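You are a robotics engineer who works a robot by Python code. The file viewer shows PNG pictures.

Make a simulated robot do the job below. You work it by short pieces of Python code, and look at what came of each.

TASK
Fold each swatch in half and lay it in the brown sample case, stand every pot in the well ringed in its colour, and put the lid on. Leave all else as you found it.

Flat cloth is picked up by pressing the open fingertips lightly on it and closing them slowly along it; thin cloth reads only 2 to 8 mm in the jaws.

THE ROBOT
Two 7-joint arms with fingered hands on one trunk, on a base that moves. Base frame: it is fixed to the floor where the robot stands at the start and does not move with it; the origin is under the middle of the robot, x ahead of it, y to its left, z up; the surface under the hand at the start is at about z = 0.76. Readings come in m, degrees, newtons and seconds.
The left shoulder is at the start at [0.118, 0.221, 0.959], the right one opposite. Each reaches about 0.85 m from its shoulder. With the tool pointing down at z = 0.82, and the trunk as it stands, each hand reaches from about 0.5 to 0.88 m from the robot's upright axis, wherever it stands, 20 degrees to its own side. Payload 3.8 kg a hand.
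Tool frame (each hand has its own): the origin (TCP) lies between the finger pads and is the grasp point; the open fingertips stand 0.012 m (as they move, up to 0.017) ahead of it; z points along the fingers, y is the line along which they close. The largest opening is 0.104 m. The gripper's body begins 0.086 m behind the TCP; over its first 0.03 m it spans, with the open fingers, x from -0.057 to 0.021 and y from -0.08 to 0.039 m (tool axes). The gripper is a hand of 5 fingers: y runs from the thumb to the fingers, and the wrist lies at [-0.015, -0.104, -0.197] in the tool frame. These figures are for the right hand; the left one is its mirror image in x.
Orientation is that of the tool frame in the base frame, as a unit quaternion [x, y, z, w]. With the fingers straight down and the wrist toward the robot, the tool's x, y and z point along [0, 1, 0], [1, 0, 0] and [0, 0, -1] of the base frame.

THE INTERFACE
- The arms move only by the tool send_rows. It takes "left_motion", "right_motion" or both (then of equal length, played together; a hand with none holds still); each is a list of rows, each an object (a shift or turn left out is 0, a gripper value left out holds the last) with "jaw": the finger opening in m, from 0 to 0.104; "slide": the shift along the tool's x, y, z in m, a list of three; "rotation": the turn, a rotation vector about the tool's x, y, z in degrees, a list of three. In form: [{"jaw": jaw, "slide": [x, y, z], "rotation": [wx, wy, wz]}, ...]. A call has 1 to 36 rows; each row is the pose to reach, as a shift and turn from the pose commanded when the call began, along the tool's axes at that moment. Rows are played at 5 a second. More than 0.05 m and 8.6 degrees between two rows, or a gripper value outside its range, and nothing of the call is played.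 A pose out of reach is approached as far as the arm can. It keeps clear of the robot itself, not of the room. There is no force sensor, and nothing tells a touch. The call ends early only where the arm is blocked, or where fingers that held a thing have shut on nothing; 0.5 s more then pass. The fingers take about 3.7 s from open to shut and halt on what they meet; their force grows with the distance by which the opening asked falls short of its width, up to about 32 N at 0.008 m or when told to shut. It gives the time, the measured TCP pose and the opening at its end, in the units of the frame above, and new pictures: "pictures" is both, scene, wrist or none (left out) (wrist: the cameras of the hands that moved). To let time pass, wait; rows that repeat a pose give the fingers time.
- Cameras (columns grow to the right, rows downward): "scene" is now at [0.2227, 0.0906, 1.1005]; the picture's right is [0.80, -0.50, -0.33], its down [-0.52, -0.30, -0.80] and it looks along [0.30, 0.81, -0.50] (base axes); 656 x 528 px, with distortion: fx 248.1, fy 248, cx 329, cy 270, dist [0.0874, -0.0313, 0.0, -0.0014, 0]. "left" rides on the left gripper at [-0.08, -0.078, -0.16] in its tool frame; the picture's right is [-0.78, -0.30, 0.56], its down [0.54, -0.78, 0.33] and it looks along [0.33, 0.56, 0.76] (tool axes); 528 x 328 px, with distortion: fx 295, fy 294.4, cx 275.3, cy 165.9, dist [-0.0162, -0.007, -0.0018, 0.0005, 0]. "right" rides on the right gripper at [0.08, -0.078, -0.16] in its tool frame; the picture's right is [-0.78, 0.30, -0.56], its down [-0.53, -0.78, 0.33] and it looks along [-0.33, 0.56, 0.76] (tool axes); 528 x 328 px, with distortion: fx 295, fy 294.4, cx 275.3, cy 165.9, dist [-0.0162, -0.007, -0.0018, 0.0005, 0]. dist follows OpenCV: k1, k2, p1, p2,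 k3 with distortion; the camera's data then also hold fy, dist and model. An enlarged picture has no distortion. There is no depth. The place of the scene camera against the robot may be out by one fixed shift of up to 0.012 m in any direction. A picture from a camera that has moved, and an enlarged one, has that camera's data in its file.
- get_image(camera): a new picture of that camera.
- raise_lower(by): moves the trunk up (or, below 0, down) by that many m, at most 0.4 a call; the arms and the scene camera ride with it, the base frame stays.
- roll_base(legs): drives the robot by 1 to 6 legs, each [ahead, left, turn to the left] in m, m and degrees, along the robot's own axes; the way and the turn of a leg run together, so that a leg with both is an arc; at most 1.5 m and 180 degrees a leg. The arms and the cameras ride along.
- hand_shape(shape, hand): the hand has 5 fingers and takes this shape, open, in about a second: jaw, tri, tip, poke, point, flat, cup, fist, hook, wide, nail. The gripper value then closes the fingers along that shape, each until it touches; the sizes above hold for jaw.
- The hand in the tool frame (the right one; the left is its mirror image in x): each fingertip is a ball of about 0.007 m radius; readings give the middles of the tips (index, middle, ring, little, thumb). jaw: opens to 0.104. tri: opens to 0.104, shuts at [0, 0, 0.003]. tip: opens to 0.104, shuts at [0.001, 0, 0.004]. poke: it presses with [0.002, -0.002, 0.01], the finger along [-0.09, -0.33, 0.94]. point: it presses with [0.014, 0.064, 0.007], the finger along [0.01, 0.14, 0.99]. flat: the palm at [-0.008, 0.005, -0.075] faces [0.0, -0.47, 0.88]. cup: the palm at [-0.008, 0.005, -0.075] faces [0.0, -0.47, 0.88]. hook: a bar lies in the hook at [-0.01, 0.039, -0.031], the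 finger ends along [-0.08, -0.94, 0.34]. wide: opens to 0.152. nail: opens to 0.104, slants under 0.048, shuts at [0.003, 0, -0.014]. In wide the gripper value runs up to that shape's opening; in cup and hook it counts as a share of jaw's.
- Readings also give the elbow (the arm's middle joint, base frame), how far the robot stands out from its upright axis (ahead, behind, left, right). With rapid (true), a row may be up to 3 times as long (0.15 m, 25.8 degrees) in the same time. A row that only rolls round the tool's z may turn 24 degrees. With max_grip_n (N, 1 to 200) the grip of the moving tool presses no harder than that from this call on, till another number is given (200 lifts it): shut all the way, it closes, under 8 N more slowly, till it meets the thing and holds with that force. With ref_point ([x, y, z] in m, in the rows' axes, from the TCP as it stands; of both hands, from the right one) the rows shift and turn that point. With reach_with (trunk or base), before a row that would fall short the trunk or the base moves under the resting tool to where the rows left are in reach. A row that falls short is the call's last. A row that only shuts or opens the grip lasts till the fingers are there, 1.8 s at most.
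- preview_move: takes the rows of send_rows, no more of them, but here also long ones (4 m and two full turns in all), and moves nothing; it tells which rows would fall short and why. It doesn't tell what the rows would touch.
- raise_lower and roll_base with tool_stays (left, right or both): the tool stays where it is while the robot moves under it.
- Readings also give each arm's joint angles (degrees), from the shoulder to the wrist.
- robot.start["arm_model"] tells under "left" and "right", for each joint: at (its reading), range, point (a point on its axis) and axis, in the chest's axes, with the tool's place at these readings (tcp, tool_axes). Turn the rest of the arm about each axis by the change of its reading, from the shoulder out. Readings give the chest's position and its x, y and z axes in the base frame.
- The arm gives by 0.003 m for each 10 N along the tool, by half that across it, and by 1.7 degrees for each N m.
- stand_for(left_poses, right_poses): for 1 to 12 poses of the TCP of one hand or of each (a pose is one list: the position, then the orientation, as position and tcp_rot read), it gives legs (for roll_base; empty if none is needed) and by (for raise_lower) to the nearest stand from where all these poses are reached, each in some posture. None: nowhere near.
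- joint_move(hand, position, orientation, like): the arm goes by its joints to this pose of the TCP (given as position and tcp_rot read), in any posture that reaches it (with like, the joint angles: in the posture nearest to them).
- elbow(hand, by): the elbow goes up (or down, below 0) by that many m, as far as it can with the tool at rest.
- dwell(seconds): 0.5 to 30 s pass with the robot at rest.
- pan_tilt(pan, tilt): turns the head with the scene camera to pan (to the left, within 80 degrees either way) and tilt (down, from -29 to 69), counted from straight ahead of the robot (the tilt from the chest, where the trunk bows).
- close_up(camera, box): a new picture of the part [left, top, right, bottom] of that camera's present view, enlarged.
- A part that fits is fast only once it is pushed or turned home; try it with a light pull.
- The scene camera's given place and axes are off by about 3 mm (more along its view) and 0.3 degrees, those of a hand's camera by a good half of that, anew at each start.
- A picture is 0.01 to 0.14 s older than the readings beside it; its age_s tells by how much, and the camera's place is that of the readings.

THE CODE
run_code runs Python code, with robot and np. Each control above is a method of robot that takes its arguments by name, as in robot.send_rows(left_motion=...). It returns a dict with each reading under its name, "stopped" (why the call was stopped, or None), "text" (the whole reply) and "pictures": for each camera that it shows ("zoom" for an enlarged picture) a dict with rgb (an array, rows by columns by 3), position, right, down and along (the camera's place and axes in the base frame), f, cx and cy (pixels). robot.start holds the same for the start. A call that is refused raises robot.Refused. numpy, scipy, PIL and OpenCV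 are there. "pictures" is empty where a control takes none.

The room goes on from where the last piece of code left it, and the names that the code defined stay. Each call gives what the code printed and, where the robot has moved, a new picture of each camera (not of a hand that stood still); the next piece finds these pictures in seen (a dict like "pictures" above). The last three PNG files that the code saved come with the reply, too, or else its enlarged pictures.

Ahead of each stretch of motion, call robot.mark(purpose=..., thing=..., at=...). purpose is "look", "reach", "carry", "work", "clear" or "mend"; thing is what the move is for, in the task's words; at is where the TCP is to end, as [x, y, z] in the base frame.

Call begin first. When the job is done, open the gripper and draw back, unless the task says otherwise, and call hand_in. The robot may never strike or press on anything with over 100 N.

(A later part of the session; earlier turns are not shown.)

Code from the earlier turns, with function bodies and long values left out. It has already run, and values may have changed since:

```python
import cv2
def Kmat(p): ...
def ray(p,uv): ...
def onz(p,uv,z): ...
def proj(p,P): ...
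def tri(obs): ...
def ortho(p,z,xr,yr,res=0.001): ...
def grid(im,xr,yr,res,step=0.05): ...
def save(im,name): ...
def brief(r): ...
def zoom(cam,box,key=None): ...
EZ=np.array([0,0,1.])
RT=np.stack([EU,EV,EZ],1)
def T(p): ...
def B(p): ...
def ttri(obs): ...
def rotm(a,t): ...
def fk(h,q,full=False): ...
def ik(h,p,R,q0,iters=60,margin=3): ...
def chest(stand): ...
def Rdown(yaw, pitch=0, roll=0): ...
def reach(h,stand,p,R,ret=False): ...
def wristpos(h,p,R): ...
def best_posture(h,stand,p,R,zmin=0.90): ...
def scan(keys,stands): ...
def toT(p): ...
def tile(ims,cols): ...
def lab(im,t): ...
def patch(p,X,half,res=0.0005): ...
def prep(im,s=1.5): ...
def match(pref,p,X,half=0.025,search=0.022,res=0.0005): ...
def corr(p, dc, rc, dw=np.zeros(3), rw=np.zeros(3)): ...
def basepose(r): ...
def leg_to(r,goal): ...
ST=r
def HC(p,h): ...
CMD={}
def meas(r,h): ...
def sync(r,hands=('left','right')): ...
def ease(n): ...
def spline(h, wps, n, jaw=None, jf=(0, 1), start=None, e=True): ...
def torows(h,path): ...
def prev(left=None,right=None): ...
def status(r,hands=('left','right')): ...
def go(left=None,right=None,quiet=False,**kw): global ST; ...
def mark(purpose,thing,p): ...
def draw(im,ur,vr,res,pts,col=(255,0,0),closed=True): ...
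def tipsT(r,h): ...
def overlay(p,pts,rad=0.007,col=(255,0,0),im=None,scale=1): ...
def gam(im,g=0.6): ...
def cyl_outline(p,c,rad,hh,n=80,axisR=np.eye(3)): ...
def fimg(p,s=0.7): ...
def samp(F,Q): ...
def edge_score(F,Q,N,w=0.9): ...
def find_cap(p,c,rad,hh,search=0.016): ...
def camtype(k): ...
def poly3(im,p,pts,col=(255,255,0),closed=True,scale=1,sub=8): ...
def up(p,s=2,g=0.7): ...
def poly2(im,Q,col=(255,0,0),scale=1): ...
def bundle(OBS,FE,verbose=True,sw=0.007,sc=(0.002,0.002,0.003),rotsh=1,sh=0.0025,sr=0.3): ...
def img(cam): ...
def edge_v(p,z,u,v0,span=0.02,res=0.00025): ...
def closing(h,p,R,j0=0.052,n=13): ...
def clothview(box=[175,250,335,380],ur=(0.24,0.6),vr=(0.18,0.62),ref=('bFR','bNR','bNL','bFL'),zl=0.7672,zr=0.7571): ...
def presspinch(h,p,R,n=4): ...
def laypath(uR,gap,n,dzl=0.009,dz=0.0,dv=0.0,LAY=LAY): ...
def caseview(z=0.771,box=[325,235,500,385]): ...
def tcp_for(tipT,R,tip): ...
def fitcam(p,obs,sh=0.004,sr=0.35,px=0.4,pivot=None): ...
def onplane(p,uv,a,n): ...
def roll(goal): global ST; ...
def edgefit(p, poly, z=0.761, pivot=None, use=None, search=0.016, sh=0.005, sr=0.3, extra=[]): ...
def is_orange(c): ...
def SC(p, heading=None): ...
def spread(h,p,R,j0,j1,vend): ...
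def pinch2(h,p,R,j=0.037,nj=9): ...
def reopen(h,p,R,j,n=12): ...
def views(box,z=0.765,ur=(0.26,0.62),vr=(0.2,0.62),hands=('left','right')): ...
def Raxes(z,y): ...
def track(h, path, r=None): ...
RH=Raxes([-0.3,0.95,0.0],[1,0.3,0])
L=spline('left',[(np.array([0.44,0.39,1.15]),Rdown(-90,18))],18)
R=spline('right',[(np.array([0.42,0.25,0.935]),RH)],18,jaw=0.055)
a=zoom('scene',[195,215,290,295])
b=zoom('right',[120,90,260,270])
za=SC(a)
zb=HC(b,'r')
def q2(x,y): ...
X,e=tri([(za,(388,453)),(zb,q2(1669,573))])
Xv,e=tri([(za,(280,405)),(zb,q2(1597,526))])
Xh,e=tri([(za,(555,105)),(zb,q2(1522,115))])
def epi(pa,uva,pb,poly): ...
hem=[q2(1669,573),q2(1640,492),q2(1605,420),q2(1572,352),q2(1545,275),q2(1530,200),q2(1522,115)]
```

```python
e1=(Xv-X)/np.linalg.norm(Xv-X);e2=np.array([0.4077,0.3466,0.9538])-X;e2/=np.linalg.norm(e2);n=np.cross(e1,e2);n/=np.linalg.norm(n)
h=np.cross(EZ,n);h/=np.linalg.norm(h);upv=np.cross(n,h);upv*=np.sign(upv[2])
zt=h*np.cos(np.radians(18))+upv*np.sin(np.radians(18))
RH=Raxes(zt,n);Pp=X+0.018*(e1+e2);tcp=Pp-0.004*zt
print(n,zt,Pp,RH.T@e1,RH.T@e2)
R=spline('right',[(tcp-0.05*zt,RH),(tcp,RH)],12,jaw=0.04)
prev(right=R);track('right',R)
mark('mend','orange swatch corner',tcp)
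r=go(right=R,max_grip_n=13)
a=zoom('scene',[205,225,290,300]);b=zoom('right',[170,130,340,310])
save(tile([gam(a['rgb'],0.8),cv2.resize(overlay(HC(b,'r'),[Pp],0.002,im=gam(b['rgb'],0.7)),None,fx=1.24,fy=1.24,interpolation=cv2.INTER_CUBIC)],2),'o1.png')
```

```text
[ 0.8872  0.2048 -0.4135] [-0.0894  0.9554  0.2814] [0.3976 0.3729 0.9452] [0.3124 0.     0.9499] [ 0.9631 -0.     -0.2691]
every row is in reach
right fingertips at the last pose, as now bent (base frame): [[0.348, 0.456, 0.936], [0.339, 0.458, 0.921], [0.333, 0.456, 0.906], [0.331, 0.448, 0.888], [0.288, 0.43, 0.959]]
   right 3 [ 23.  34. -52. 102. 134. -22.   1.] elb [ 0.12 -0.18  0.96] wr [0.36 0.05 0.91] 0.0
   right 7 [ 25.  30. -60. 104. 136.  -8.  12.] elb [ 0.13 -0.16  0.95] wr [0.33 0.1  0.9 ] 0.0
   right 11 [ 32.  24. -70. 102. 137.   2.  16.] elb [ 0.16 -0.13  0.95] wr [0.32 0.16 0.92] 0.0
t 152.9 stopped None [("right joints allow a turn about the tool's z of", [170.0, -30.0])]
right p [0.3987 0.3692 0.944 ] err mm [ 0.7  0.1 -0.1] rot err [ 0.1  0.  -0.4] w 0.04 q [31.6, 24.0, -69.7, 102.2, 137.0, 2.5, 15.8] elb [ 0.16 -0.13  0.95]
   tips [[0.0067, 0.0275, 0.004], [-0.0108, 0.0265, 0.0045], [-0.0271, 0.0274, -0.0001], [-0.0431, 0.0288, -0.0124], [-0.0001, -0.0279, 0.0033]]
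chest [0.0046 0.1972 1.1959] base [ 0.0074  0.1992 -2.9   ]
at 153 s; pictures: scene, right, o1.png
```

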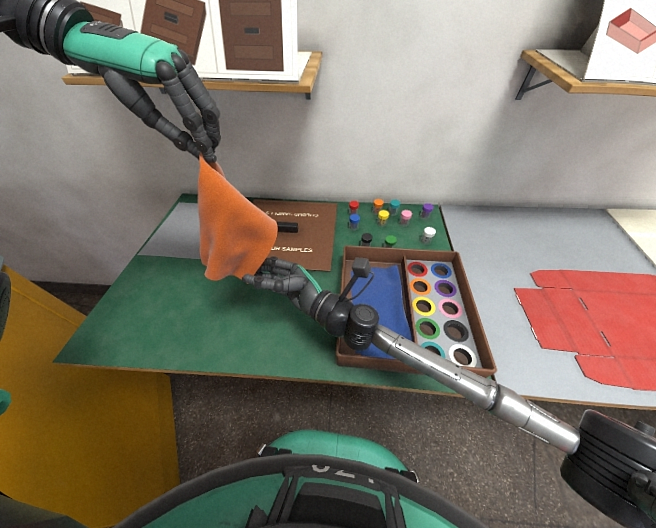

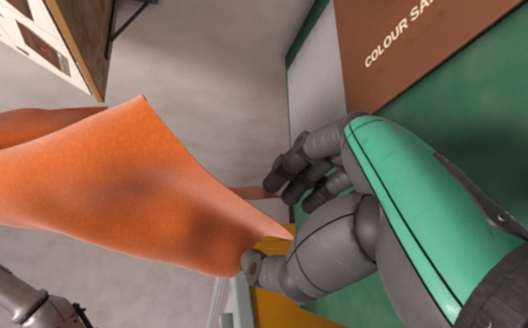

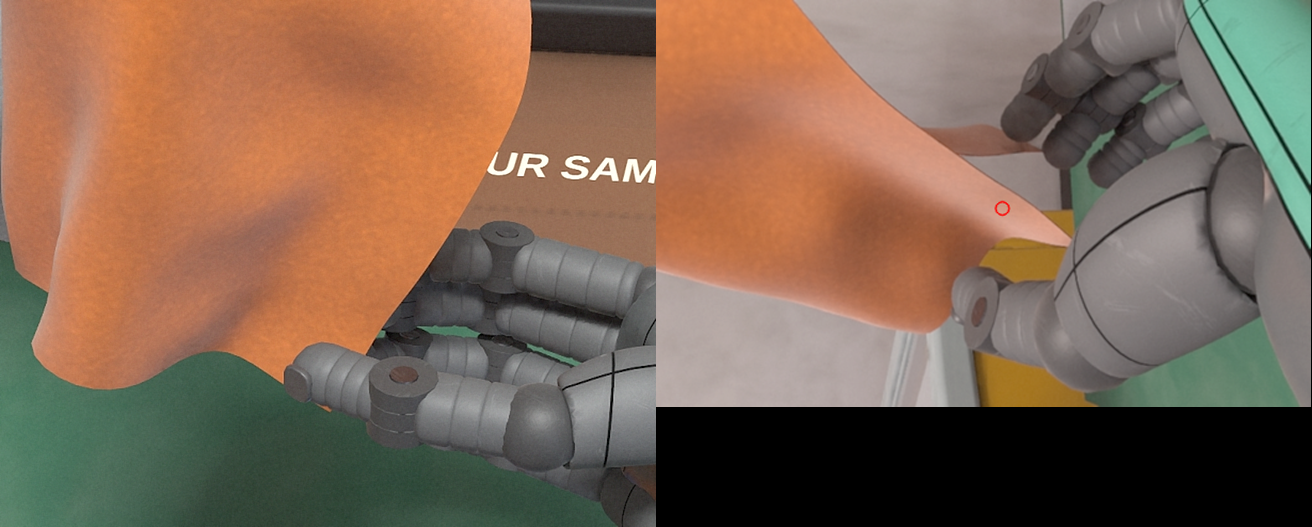

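```python
r=go(right=[[tcp,RH,0.0]],max_grip_n=13)
a=zoom('scene',[205,225,290,300]);b=zoom('right',[170,130,340,310])
save(tile([gam(a['rgb'],0.8),cv2.resize(gam(b['rgb'],0.7),None,fx=1.24,fy=1.24,interpolation=cv2.INTER_CUBIC)],2),'o1.png')
```

```text
t 155.2 stopped None [("right joints allow a turn about the tool's z of", [170.0, -30.0])]
right p [0.3987 0.369  0.9441] err mm [ 0.7 -0.1  0. ] rot err [ 0.1  0.  -0.4] w 0.0 q [31.7, 24.1, -69.7, 102.2, 137.0, 2.4, 15.8] elb [ 0.16 -0.13  0.95]
   tips [[0.0051, 0.0031, 0.0042], [-0.0118, 0.0015, 0.0042], [-0.0267, -0.0001, 0.0], [-0.0427, 0.0019, -0.0125], [-0.0018, -0.0063, 0.004]]
chest [0.0045 0.1973 1.1959] base [ 0.0074  0.1992 -2.9   ]
at 156 s; pictures: scene, right, o1.png
```

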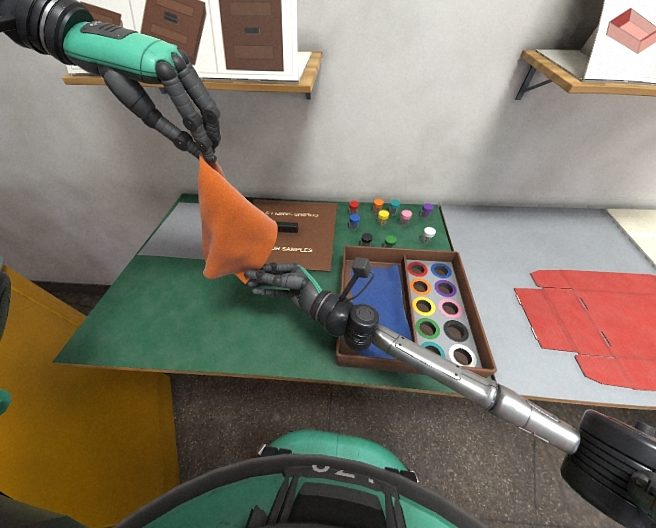

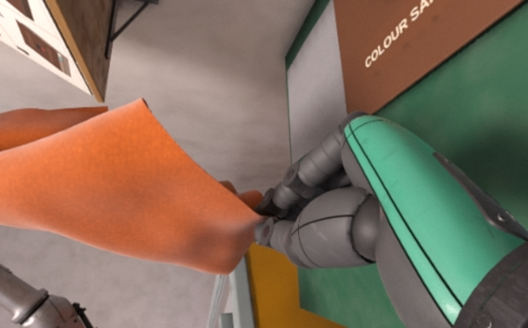

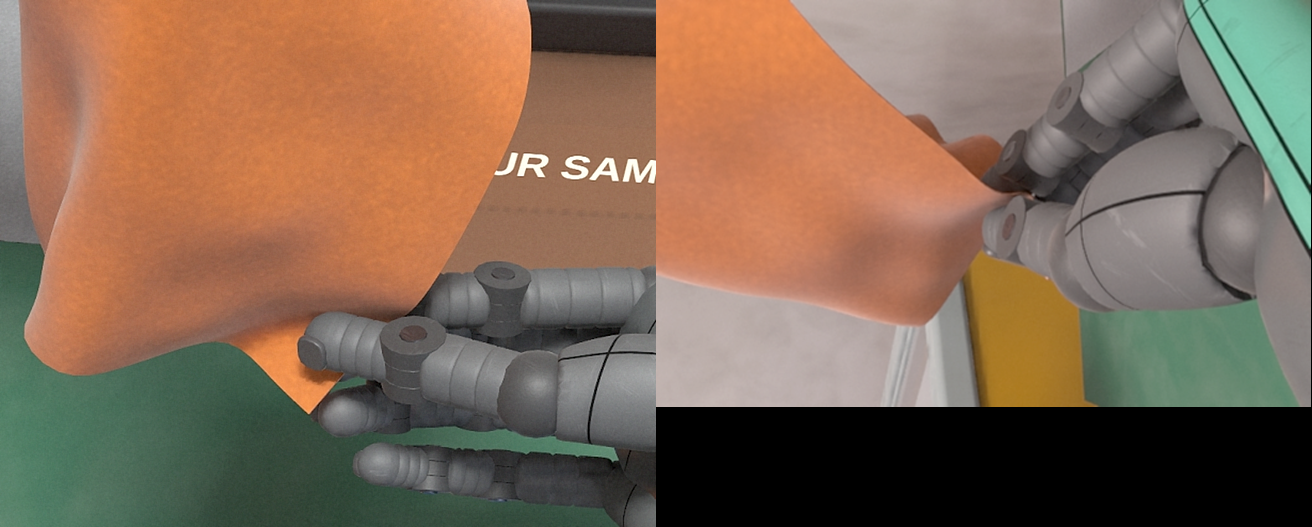

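```python
RA=Raxes([0.05,0.5,-0.866],[1,0.15,0.05])
R=spline('right',[(np.array([0.42,0.315,0.985]),Raxes([0,1,-0.2],[1,0.15,-0.15])),(np.array([0.45,0.30,1.06]),Raxes([0.03,0.8,-0.6],[1,0.15,0])),(np.array([0.46,0.31,1.12]),RA)],18)
L=spline('left',[(np.array([0.445,0.45,1.11]),Rdown(-90,20)),(np.array([0.45,0.475,1.06]),Rdown(-88,25)),(np.array([0.45,0.46,1.02]),Rdown(-85,30))],18)
print([round(float(np.linalg.norm(a[0]-b[0])),3) for a,b in zip(L,R)])
prev(L,R);track('right',R);track('left',L)
```

```text
[0.209, 0.207, 0.203, 0.2, 0.196, 0.192, 0.188, 0.183, 0.178, 0.175, 0.174, 0.175, 0.175, 0.176, 0.177, 0.178, 0.179, 0.181]
every row is in reach
left fingertips at the last pose, as now bent (base frame): [[0.346, 0.527, 1.02], [0.362, 0.539, 1.021], [0.377, 0.547, 1.021], [0.389, 0.556, 1.032], [0.348, 0.54, 1.019]]
right fingertips at the last pose, as now bent (base frame): [[0.391, 0.401, 1.119], [0.396, 0.387, 1.11], [0.399, 0.372, 1.106], [0.407, 0.354, 1.109], [0.384, 0.392, 1.114]]
   right 3 [ 50.  34. -85. 111. 144.  16.  12.] elb [ 0.21 -0.17  1.01] wr [0.32 0.14 0.96] 0.0001
   right 7 [  83.   37. -107.  121.  161.   33.    2.] elb [ 0.27 -0.19  1.13] wr [0.32 0.12 1.03] 0.0002
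   right 11 [ 145.    9. -144.  123.  161.   31.   42.] elb [ 0.24 -0.06  1.4 ] wr [0.35 0.12 1.15] 0.007
   right 12 [ 150.    7. -144.  121.  161.   24.   43.] elb [ 0.22 -0.05  1.42] wr [0.36 0.13 1.18] 0.0136
   right 13 [ 156.    3. -144.  119.  161.   17.   47.] elb [ 0.2  -0.03  1.43] wr [0.36 0.14 1.21] 0.0164
   right 14 [ 162.   -1. -144.  117.  161.   12.   51.] elb [ 0.17 -0.01  1.45] wr [0.36 0.16 1.23] 0.0149
   right 15 [ 166.   -5. -144.  116.  161.    8.   54.] elb [0.15 0.01 1.46] wr [0.35 0.17 1.25] 0.0103
   right 16 [ 167.   -6. -144.  114.  161.    5.   52.] elb [0.15 0.02 1.46] wr [0.36 0.18 1.26] 0.0077
   right 17 [ 167.   -6. -144.  112.  161.    2.   51.] elb [0.15 0.02 1.46] wr [0.36 0.18 1.27] 0.0117
   left 3 [  48.   49.   -4.  100.  113. -103.  -44.] elb [0.22 0.63 1.07] wr [0.46 0.58 1.29] 0.0001
   left 7 [  41.   51.    0.   97.  114. -104.  -51.] elb [0.2  0.64 1.06] wr [0.46 0.62 1.26] 0.0002
   left 11 [  31.   50.    6.   94.  114. -103.  -59.] elb [0.17 0.64 1.04] wr [0.46 0.65 1.2 ] 0.0003
   left 15 [ 23.  47.  10.  95. 113. -98. -63.] elb [0.15 0.63 1.02] wr [0.45 0.65 1.15] 0.0002
   left 17 [ 21.  46.  11.  96. 113. -97. -63.] elb [0.15 0.62 1.01] wr [0.45 0.65 1.14] 0.0001
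at 156 s; pictures: scene
```

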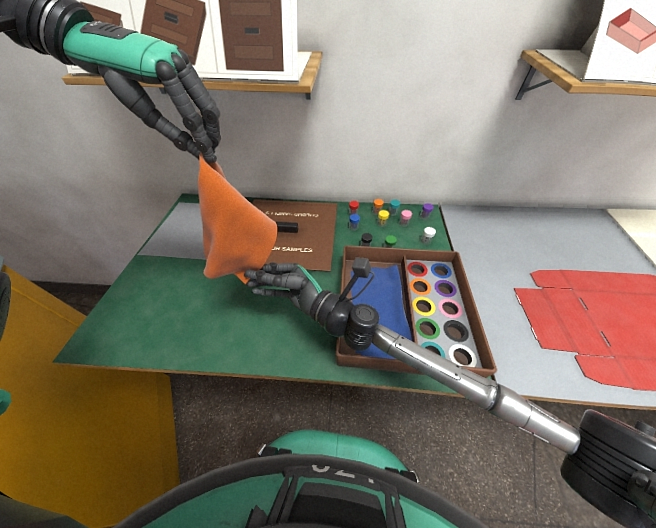

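```python
RA=Raxes([0.0,0.55,-0.835],[1,0.15,0.05])
R=spline('right',[(np.array([0.425,0.33,0.975]),Raxes([-0.35,0.94,0.05],[1,0.3,-0.2])),(np.array([0.45,0.30,1.05]),Raxes([-0.25,0.87,-0.42],[1,0.25,0])),(np.array([0.46,0.31,1.12]),RA)],18)
print([round(float(np.linalg.norm(a[0]-b[0])),3) for a,b in zip(L,R)])
prev(L,R);track('right',R)
```

```text
[0.208, 0.203, 0.198, 0.193, 0.188, 0.182, 0.177, 0.172, 0.17, 0.171, 0.172, 0.174, 0.176, 0.177, 0.179, 0.179, 0.18, 0.181]
every row is in reach
left fingertips at the last pose, as now bent (base frame): [[0.346, 0.527, 1.02], [0.362, 0.539, 1.021], [0.377, 0.547, 1.021], [0.389, 0.556, 1.032], [0.348, 0.54, 1.019]]
right fingertips at the last pose, as now bent (base frame): [[0.391, 0.401, 1.119], [0.396, 0.388, 1.11], [0.399, 0.373, 1.105], [0.407, 0.355, 1.106], [0.384, 0.392, 1.114]]
   right 3 [ 43.  30. -72. 101. 136.  -8.  15.] elb [ 0.2  -0.15  0.98] wr [0.37 0.12 0.95] 0.0
   right 7 [ 76.  38. -94. 107. 130.  -4.  28.] elb [ 0.26 -0.19  1.11] wr [0.4  0.09 1.04] 0.0001
   right 11 [ 132.   25. -133.  115.  148.   10.   37.] elb [ 0.26 -0.14  1.34] wr [0.39 0.11 1.16] 0.0001
   right 15 [ 160.    3. -143.  115.  161.    6.   46.] elb [ 0.18 -0.03  1.45] wr [0.37 0.15 1.25] 0.0
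   right 17 [ 166.   -4. -143.  113.  161.    2.   51.] elb [0.15 0.01 1.46] wr [0.36 0.18 1.27] 0.0001
at 156 s; pictures: scene
```

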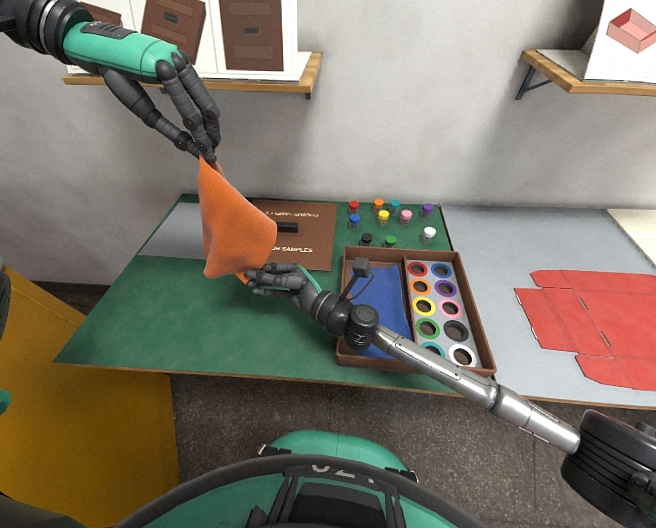

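```python
def chestT(r=None):
    r=r or ST;return T(r['chest position']),RT.T@np.array(r['chest axes']).T
def jpath(h,poss,Rend,seed,n,jaw=None):
    C,Rc=chestT();q0=np.radians(ST[h+'_joint angles'])
    q1,e=ik(h,Rc.T@(np.array(poss[-1])-C),Rc.T@Rend,np.radians(seed));print('target',np.degrees(q1).round(0),e)
    base=spline(h,[(np.array(p),CMD[h][1]) for p in poss],n,jaw=jaw);t=ease(n);out=[]
    for i in range(n):
        R=Rc@fk(h,q0+(q1-q0)*t[i])[1]
        out.append([base[i][0],R if i<n-1 else Rend,base[i][2]])
    return out
R=jpath('right',[[0.425,0.33,0.975],[0.45,0.30,1.05],[0.46,0.31,1.12]],RA,[80,30,-70,105,70,-55,60],18)
print([round(float(np.linalg.norm(a[0]-b[0])),3) for a,b in zip(L,R)])
for i in (3,7,11,15): print(R[i][1][:,2],R[i][1][:,1])
prev(L,R);track('right',R)
```

```text
target [ 89.  24. -71. 113.  55. -70.  89.] 7.317784421303362e-05
[0.207, 0.203, 0.197, 0.192, 0.187, 0.182, 0.178, 0.174, 0.172, 0.173, 0.174, 0.174, 0.175, 0.176, 0.177, 0.178, 0.179, 0.181]
[-0.3579  0.9042  0.2329] [ 0.8833  0.4087 -0.2296]
[-0.6081  0.7872 -0.1031] [ 0.7927  0.5948 -0.1336]
[-0.4979  0.6583 -0.5645] [ 0.8456  0.5129 -0.1477]
[-0.147   0.5747 -0.8051] [ 0.9706  0.2406 -0.0055]
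every row is in reach
left fingertips at the last pose, as now bent (base frame): [[0.346, 0.527, 1.02], [0.362, 0.539, 1.021], [0.377, 0.547, 1.021], [0.389, 0.556, 1.032], [0.348, 0.54, 1.019]]
right fingertips at the last pose, as now bent (base frame): [[0.391, 0.401, 1.119], [0.396, 0.388, 1.11], [0.399, 0.373, 1.105], [0.407, 0.355, 1.106], [0.384, 0.392, 1.114]]
   right 3 [ 34.  23. -60.  93. 135. -24.  10.] elb [ 0.17 -0.12  0.96] wr [0.39 0.12 0.93] 0.0
   right 7 [ 56.  27. -66.  88. 129. -42.  16.] elb [ 0.25 -0.14  1.03] wr [0.47 0.09 1.02] 0.0
   right 11 [ 84.  32. -80.  98. 107. -43.  44.] elb [ 0.29 -0.17  1.15] wr [0.46 0.11 1.17] 0.0001
   right 15 [105.  30. -90. 110.  74. -48.  86.] elb [ 0.29 -0.16  1.24] wr [0.39 0.16 1.26] 0.0
   right 17 [109.  27. -91. 113.  63. -55.  99.] elb [ 0.29 -0.15  1.26] wr [0.36 0.18 1.27] 0.0
at 156 s; pictures: scene
```

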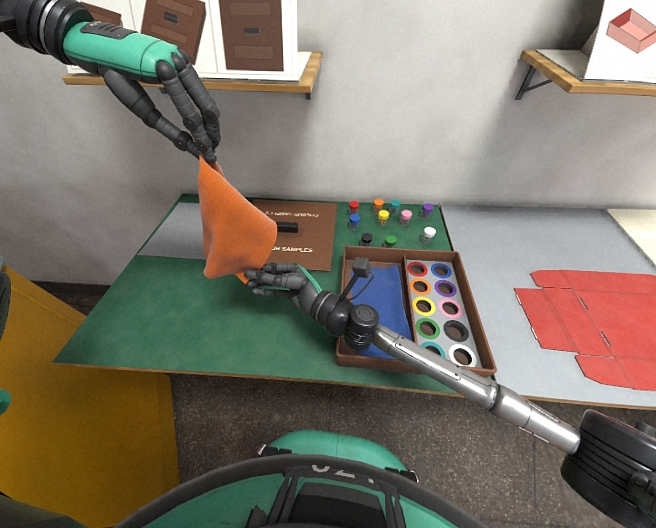

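```python
mark('mend','orange swatch',[0.46,0.31,1.12])
r=go(L,R)
```

```text
t 160.2 stopped None [("left joints allow a turn about the tool's z of", [110.0, -260.0]), ("right joints allow a turn about the tool's z of", [120.0, -40.0])]
left p [0.4505 0.4601 1.0206] err mm [0.5 0.1 0.6] rot err [ 0.3  0.1 -0.1] w 0.0 q [20.3, 49.8, 8.1, 95.8, 115.9, -93.7, -64.6] elb [0.14 0.64 1.02]
   tips [[-0.0072, 0.0093, 0.006], [0.0104, 0.0029, 0.0028], [0.0278, 0.0, 0.0], [0.0419, 0.0017, -0.0118], [-0.0014, -0.0022, 0.0006]]
right p [0.4607 0.309  1.1192] err mm [ 0.7 -1.  -0.8] rot err [ 0.2  0.3 -0.1] w 0.0 q [110.7, 27.5, -91.7, 113.4, 64.1, -53.7, 99.7] elb [ 0.29 -0.15  1.26]
   tips [[0.0051, 0.0031, 0.0042], [-0.0118, 0.0015, 0.0042], [-0.0267, -0.0001, 0.0], [-0.0427, 0.0019, -0.0125], [-0.0022, -0.0066, 0.0038]]
chest [0.0047 0.1974 1.1954] base [ 0.0074  0.1992 -2.9   ]
at 160 s; pictures: scene, right, left
```

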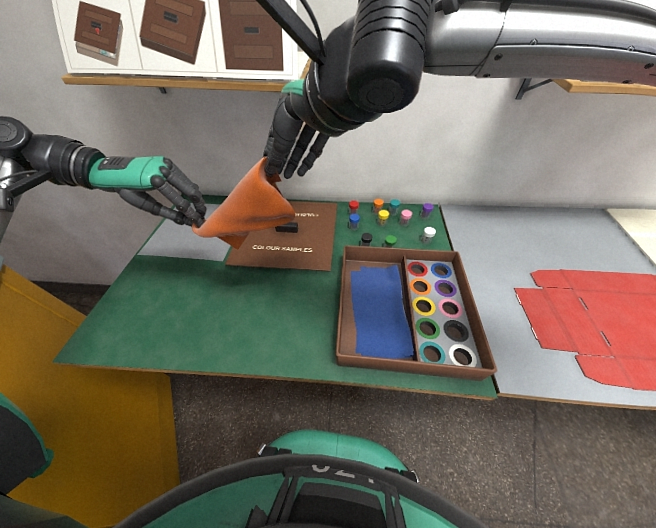

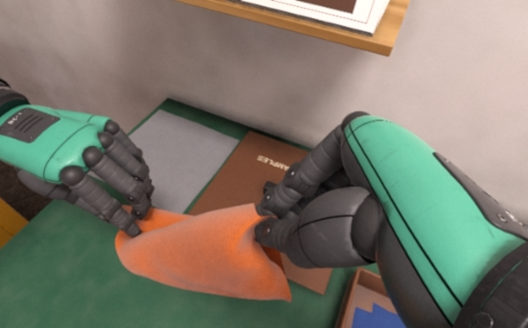

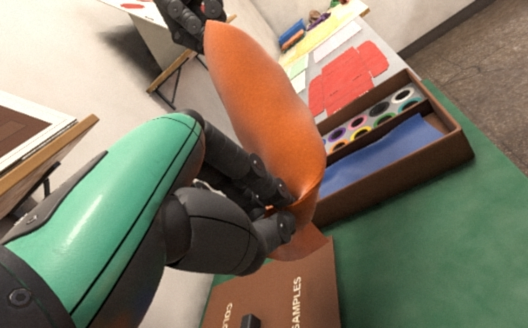

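```python
pl=CMD['left'][0].copy();Rl=CMD['left'][1]
L=[[pl,Rl,0.015],[pl,Rl,0.03]]
L+=spline('left',[(pl+[0,0.05,0.015],Rl),(np.array([0.44,0.56,1.0]),Rdown(-70,35))],8,start=L[-1],jaw=0.045)
r=go(L)
V=views([190,130,350,330])
```

```text
t 164.3 stopped None [("left joints allow a turn about the tool's z of", [110.0, -260.0])]
left p [0.4395 0.5592 1.0011] err mm [-0.5 -0.8  1.1] rot err [ 0.2 -0.2 -0.2] w 0.044 q [4.4, 48.3, 28.5, 90.7, 116.9, -92.9, -69.8] elb [0.09 0.64 1.01]
   tips [[-0.0058, 0.0289, 0.0037], [0.0107, 0.0299, 0.0041], [0.0277, 0.0303, -0.0002], [0.0431, 0.0325, -0.0124], [-0.0009, -0.0306, 0.003]]
chest [0.0044 0.1975 1.1963] base [ 0.0074  0.1992 -2.9   ]
at 165 s; pictures: scene, left, o1.png
```

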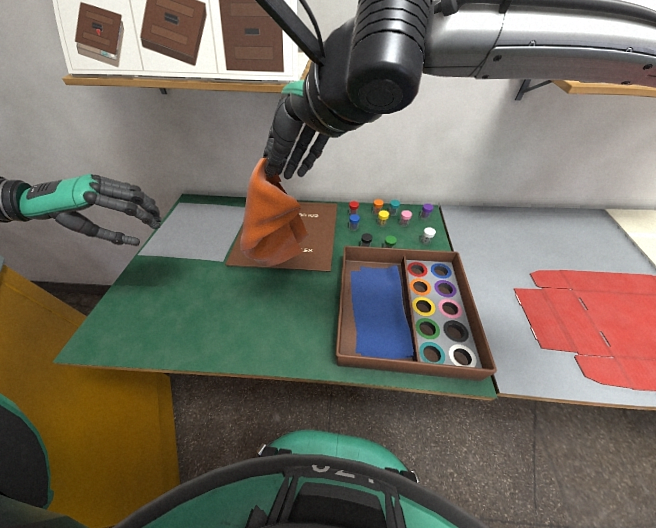

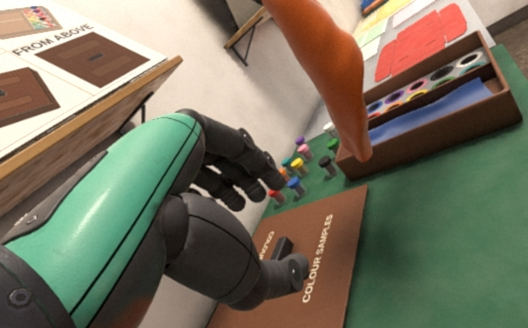

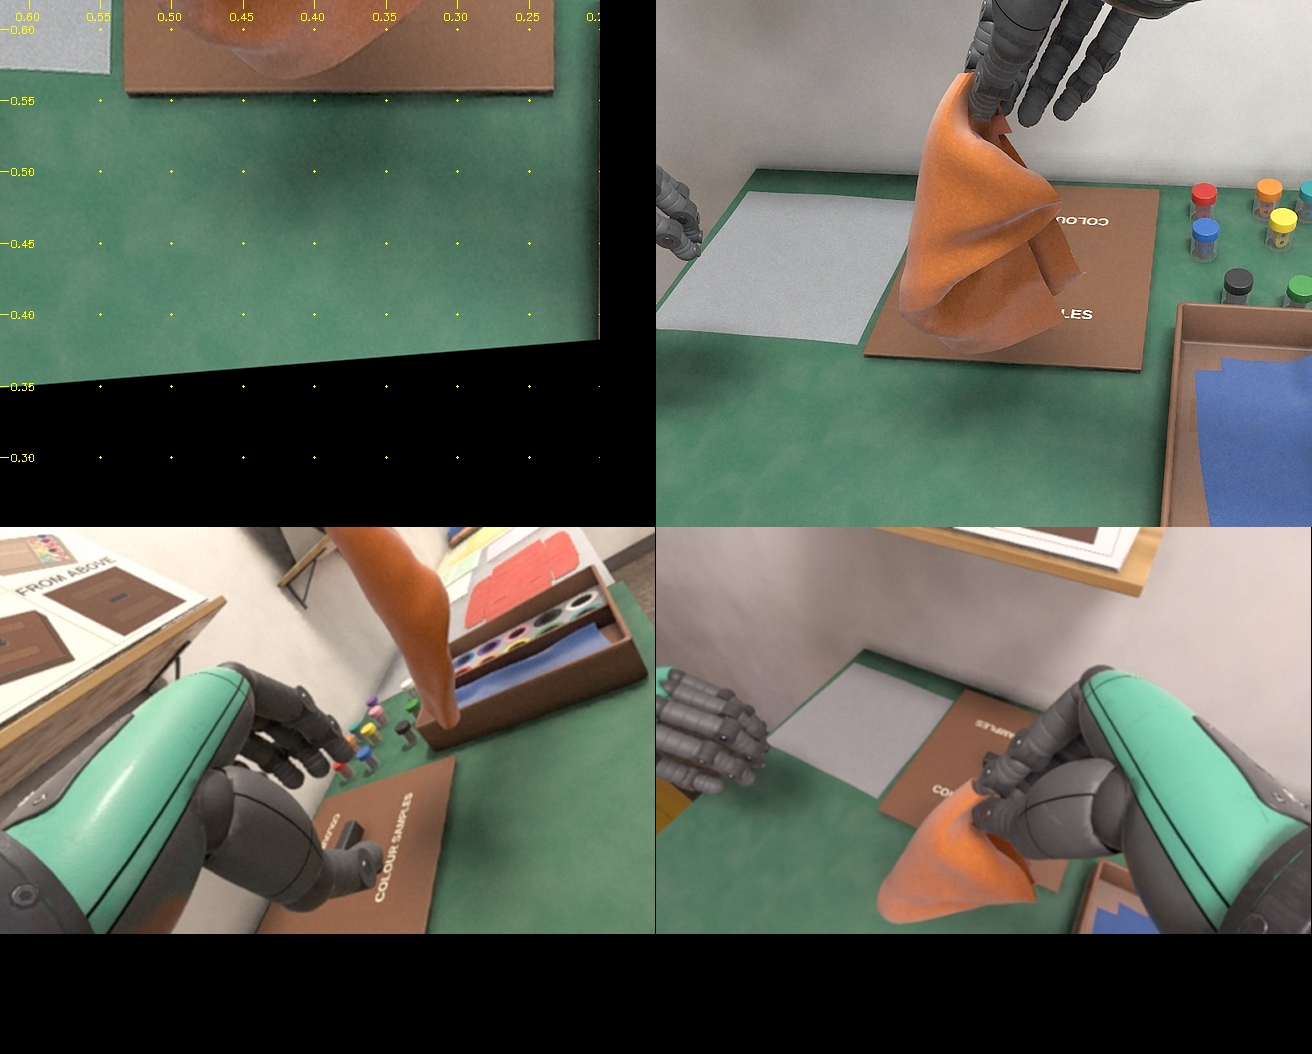

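```python
a=zoom('scene',[230,150,325,275]);b=zoom('right',[165,190,345,328])
save(tile([gam(a['rgb'],0.7),cv2.resize(gam(b['rgb'],0.7),None,fx=1.24,fy=1.24,interpolation=cv2.INTER_CUBIC)],2),'o1.png')
```

```text
at 165 s; pictures: o1.png
```

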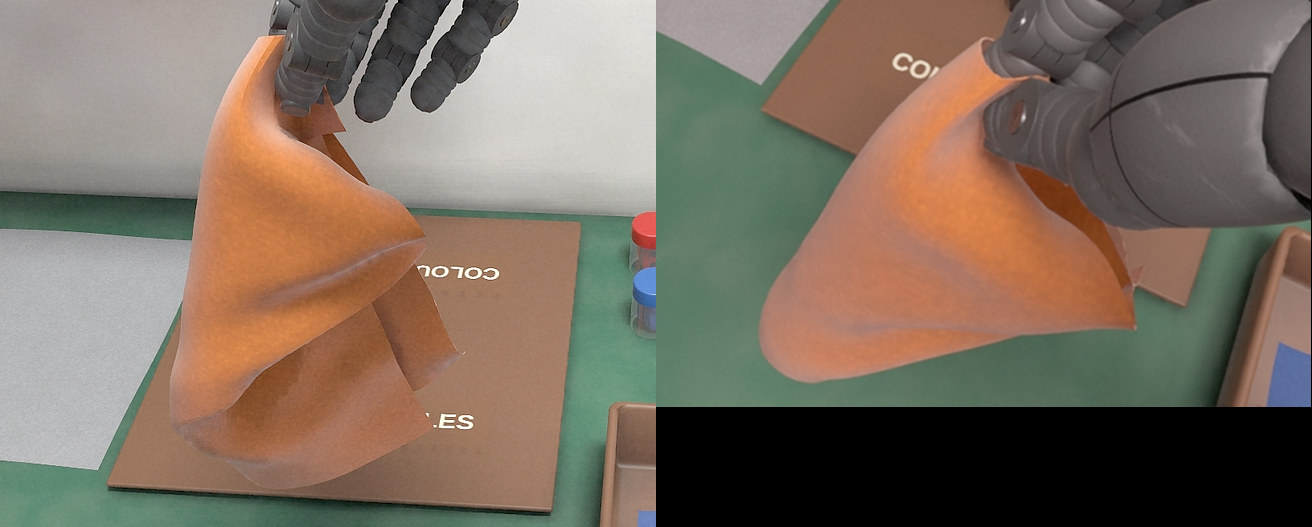

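```python
pr=CMD['right'][0].copy();Rr=CMD['right'][1]
seq=[0.05,0.10,-0.02,-0.02,0.10,-0.02,-0.02,0.10,-0.02,-0.02,0.0]
R=[[pr+[0,0,d],Rr,0.0] for d in seq]
import io,contextlib
with contextlib.redirect_stdout(io.StringIO()): rows=torows('right',R)
print(robot.preview_move(right_motion=rows)['text'][:100])
r=robot.send_rows(right_motion=rows,rapid=True);ST=r;status(r,['right'])
V=views([190,130,350,330])
```

```text
every row is in reach
right fingertips at the last pose, as now bent (base frame): [[0.391, 0.401, 1
t 167.7 stopped None [("right joints allow a turn about the tool's z of", [120.0, -40.0])]
right p [0.4608 0.3096 1.1193] err mm [ 0.8 -0.4 -0.7] rot err [ 0.  0. -0.] w 0.0 q [111.3, 27.3, -92.2, 113.5, 63.9, -53.5, 100.2] elb [ 0.29 -0.15  1.27]
   tips [[0.0051, 0.0031, 0.0042], [-0.0118, 0.0015, 0.0042], [-0.0267, -0.0001, 0.0], [-0.0427, 0.0019, -0.0125], [-0.0022, -0.0066, 0.0038]]
chest [0.0054 0.1971 1.1959] base [ 0.0074  0.1992 -2.9   ]
at 168 s; pictures: scene, o1.png
```

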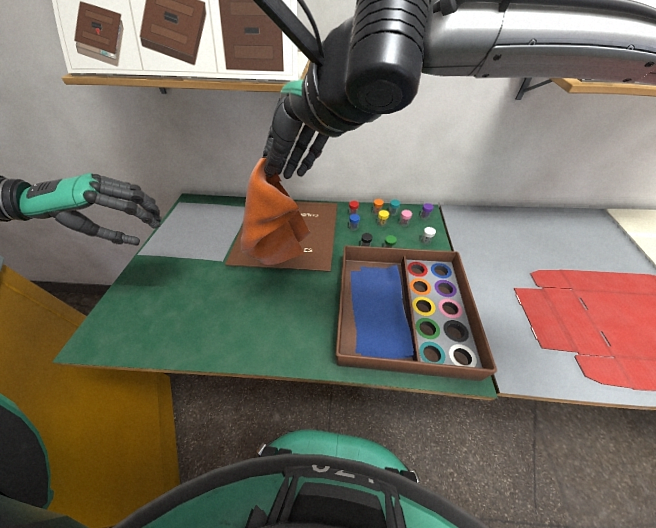

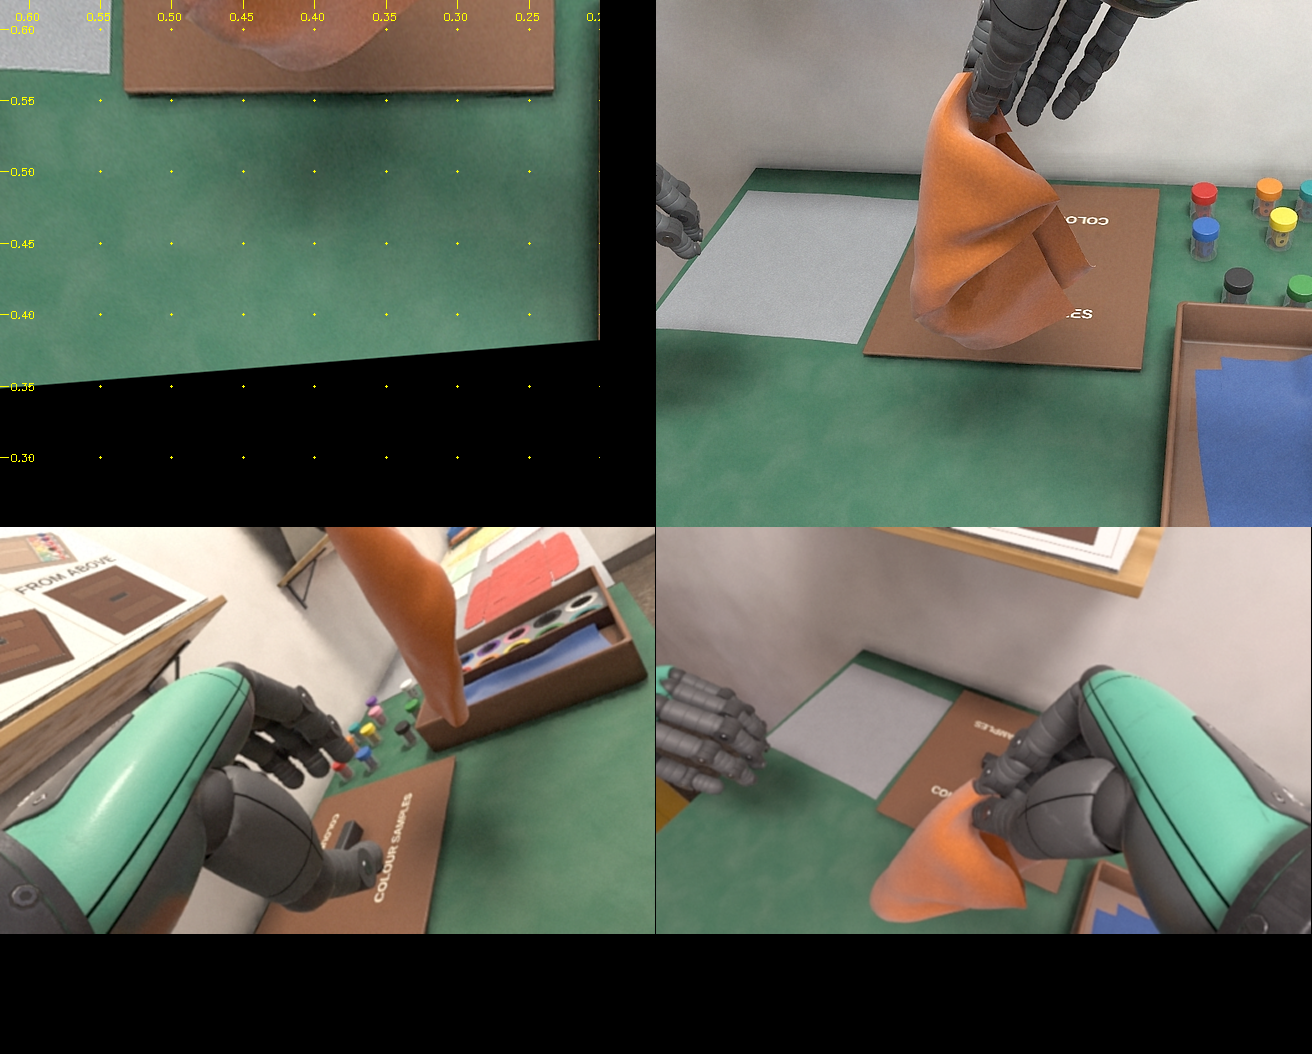

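```python
R=spline('right',[(np.array([0.46,0.22,1.11]),Rdown(-70,5,0))],16)
L=spline('left',[(np.array([0.36,0.45,0.96]),Raxes([0.6,-0.8,-0.15],[0.8,0.6,0]))],16)
prev(L,R);track('right',R);track('left',L)
```

```text
BIG STEP left 7 0.011 8.6
BIG STEP left 8 0.011 8.6
every row is in reach
left fingertips at the last pose, as now bent (base frame): [[0.287, 0.53, 0.966], [0.286, 0.533, 0.949], [0.281, 0.537, 0.933], [0.272, 0.548, 0.92], [0.246, 0.488, 0.96]]
right fingertips at the last pose, as now bent (base frame): [[0.414, 0.306, 1.106], [0.399, 0.298, 1.106], [0.385, 0.292, 1.109], [0.372, 0.283, 1.122], [0.403, 0.31, 1.105]]
   right 3 [116.  22. -93. 113.  66. -70. 113.] elb [ 0.29 -0.12  1.29] wr [0.34 0.2  1.28] 0.0
   right 7 [121.  12. -94. 104.  76. -91. 126.] elb [ 0.3  -0.07  1.32] wr [0.34 0.26 1.3 ] 0.0
   right 11 [ 122.    1.  -97.   89.   86. -109.  135.] elb [ 0.3  -0.01  1.32] wr [0.37 0.31 1.3 ] 0.0
   right 15 [ 129.   -7. -108.   77.  102. -112.  139.] elb [0.28 0.03 1.34] wr [0.4  0.33 1.3 ] 0.0
   left 3 [ -6.  40.  35.  98. 119. -84. -55.] elb [0.05 0.62 0.98] wr [0.34 0.74 1.06] 0.0
   left 7 [-20.  24.  40. 113. 117. -66. -33.] elb [-0.03  0.56  0.95] wr [0.27 0.68 1.  ] 0.0
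   left 11 [-36.   9.  37. 129. 110. -46. -10.] elb [-0.11  0.49  0.96] wr [0.2  0.61 0.98] 0.0
   left 15 [-47.   3.  30. 139.  99. -31.   9.] elb [-0.16  0.45  1.  ] wr [0.16 0.55 0.97] 0.0001
at 170 s; pictures: scene
```

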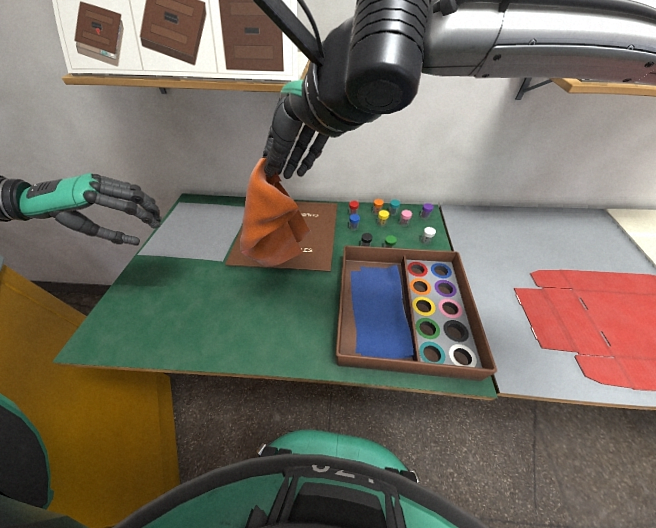

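```python
RB=rotm(EZ,np.radians(-75))@RA
R=spline('right',[(np.array([0.51,0.25,1.12]),RB)],14)
L=spline('left',[(np.array([0.39,0.43,0.96]),Raxes([0.4,-0.9,-0.15],[0.9,0.4,0]))],14)
prev(L,R);track('right',R);track('left',L)
```

```text
BIG STEP left 5 0.013 8.9
BIG STEP left 6 0.013 9.2
BIG STEP left 7 0.013 9.2
BIG STEP left 8 0.013 8.9
every row is in reach
left fingertips at the last pose, as now bent (base frame): [[0.324, 0.511, 0.966], [0.323, 0.514, 0.949], [0.319, 0.519, 0.933], [0.313, 0.532, 0.92], [0.274, 0.478, 0.96]]
right fingertips at the last pose, as now bent (base frame): [[0.458, 0.346, 1.119], [0.446, 0.338, 1.11], [0.433, 0.332, 1.105], [0.417, 0.319, 1.106], [0.449, 0.35, 1.114]]
   right 3 [114.  23. -93. 115.  57. -68. 120.] elb [ 0.29 -0.13  1.28] wr [0.33 0.2  1.27] 0.0
   right 7 [116.  13. -95. 110.  58. -90. 142.] elb [ 0.3  -0.08  1.29] wr [0.32 0.25 1.27] 0.0
   right 11 [ 116.    3.  -95.   97.   63. -106.  155.] elb [ 0.31 -0.03  1.29] wr [0.34 0.3  1.27] 0.0
   right 13 [ 116.    0.  -96.   92.   65. -110.  159.] elb [ 0.31 -0.01  1.29] wr [0.35 0.31 1.27] 0.0
   left 3 [ -5.  41.  33.  98. 119. -83. -51.] elb [0.05 0.62 0.98] wr [0.35 0.73 1.06] 0.0
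   left 7 [-20.  27.  35. 113. 116. -63. -25.] elb [-0.02  0.57  0.95] wr [0.29 0.67 1.  ] 0.0
   left 11 [-34.  18.  31. 127. 108. -43.   2.] elb [-0.09  0.53  0.97] wr [0.23 0.59 0.98] 0.0001
   left 13 [-39.  17.  28. 132. 103. -36.  12.] elb [-0.11  0.52  0.98] wr [0.21 0.57 0.97] 0.0001
at 170 s; pictures: scene
```

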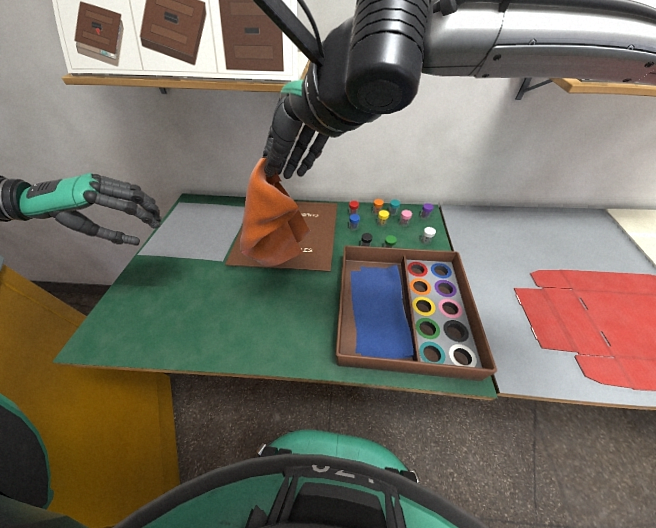

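```python
R=spline('right',[(np.array([0.51,0.24,1.12]),RB)],16)
L=spline('left',[(np.array([0.40,0.42,0.96]),Raxes([0.4,-0.9,-0.15],[0.9,0.4,0]))],16)
r=go(L,R)
V=views([250,120,400,290])
```

```text
t 173.7 stopped None [("left joints allow a turn about the tool's z of", [190.0, -190.0]), ("right joints allow a turn about the tool's z of", [20.0, -290.0])]
left p [0.3995 0.4192 0.9607] err mm [-0.5 -0.8  0.7] rot err [-0.1 -0.2  0.2] w 0.044 q [-37.2, 18.3, 25.3, 132.0, 99.7, -32.9, 14.5] elb [-0.1   0.53  0.97]
   tips [[-0.0058, 0.0289, 0.0037], [0.0107, 0.0299, 0.0041], [0.0277, 0.0303, -0.0002], [0.0431, 0.0325, -0.0124], [-0.0009, -0.0306, 0.003]]
right p [0.5107 0.2397 1.1196] err mm [ 0.7 -0.3 -0.4] rot err [ 0.2 -0.  -0.3] w 0.0 q [116.2, 2.4, -95.9, 94.2, 64.7, -109.6, 159.0] elb [ 0.31 -0.02  1.29]
   tips [[0.0051, 0.0031, 0.0042], [-0.0111, 0.0015, 0.0033], [-0.0267, -0.0001, 0.0], [-0.0427, 0.0019, -0.0125], [-0.0011, -0.0065, 0.0045]]
chest [0.0047 0.1973 1.1956] base [ 0.0074  0.1992 -2.9   ]
at 174 s; pictures: scene, right, left, o1.png
```

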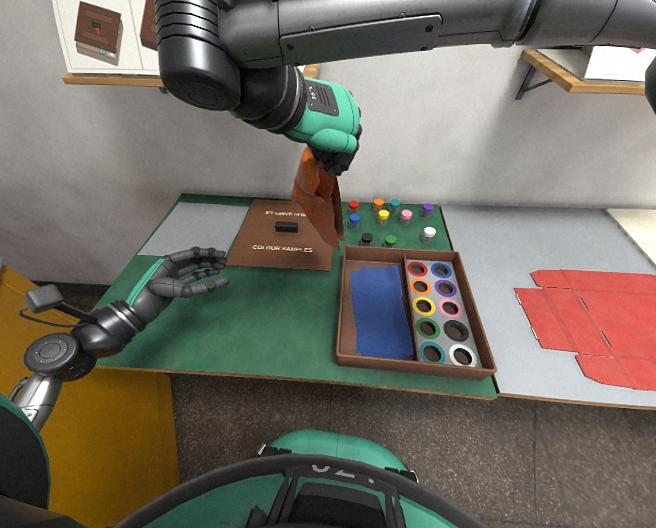

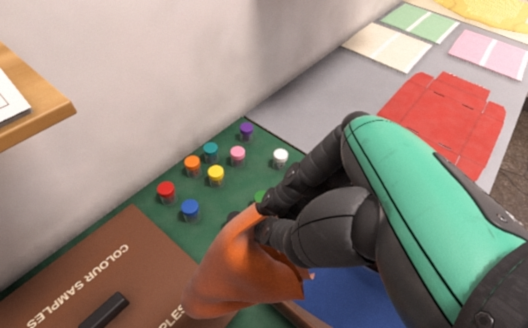

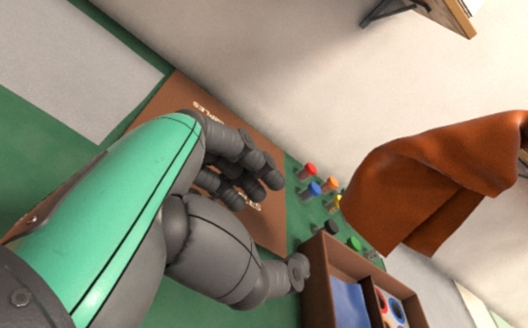

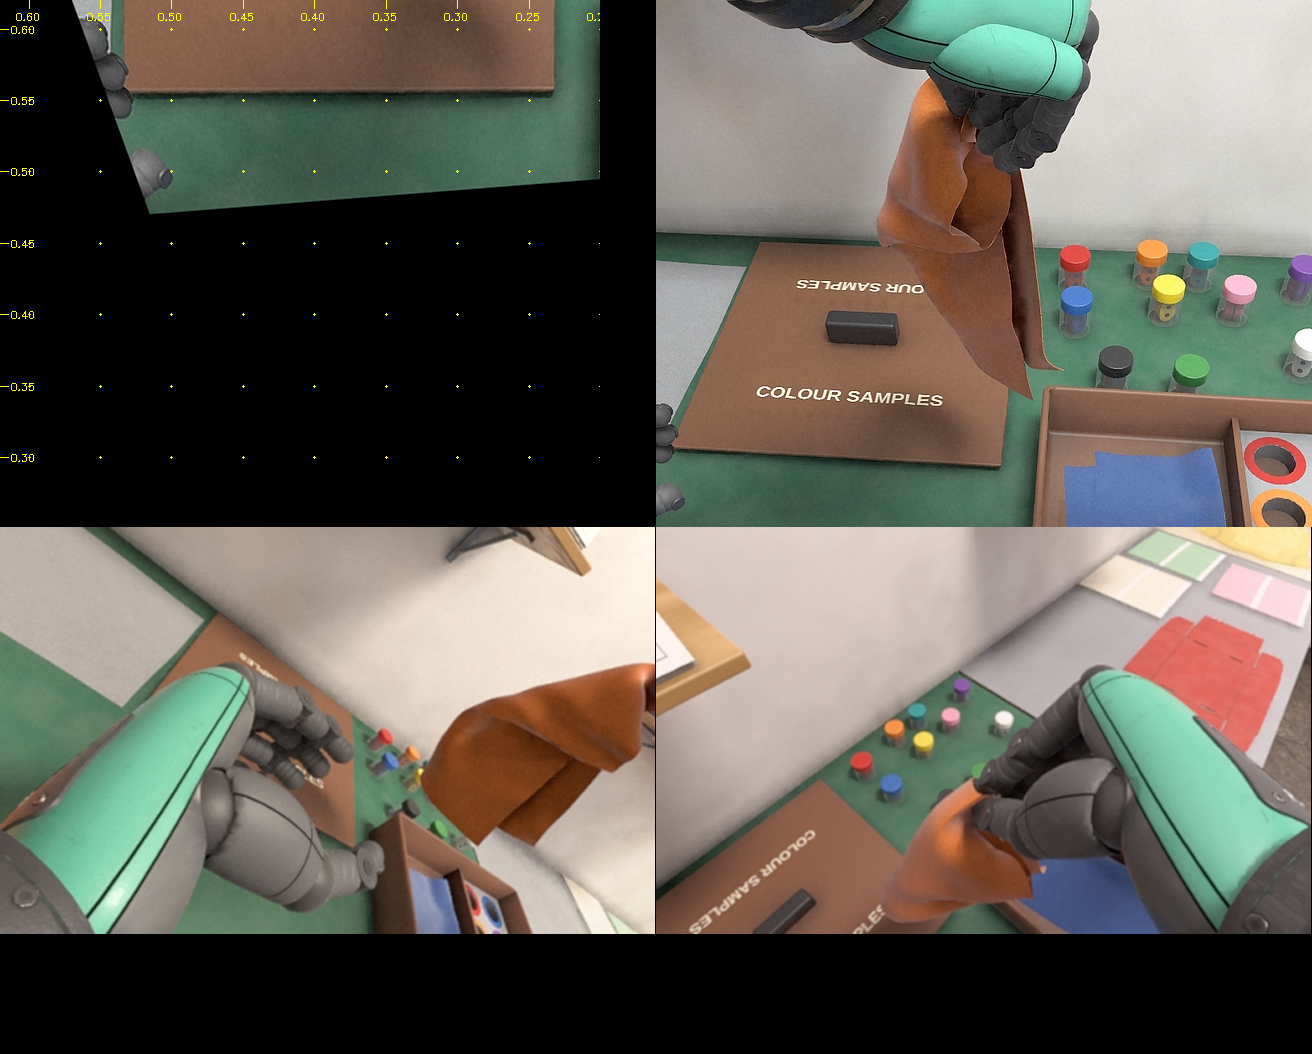

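```python
a=zoom('scene',[285,140,365,255]);b=zoom('left',[330,95,528,275]);c=zoom('scene',[288,145,345,205])
za=SC(a);zb=HC(b,'l')
save(cv2.resize(gam(a['rgb'],0.5),None,fx=1.8,fy=1.8,interpolation=cv2.INTER_CUBIC),'o1.png');save(cv2.resize(gam(b['rgb'],0.5),None,fx=2,fy=2,interpolation=cv2.INTER_CUBIC),'o2.png');save(cv2.resize(gam(c['rgb'],0.5),None,fx=1.5,fy=1.5,interpolation=cv2.INTER_CUBIC),'o3.png')
```

```text
at 174 s; pictures: o1.png, o2.png, o3.png
```

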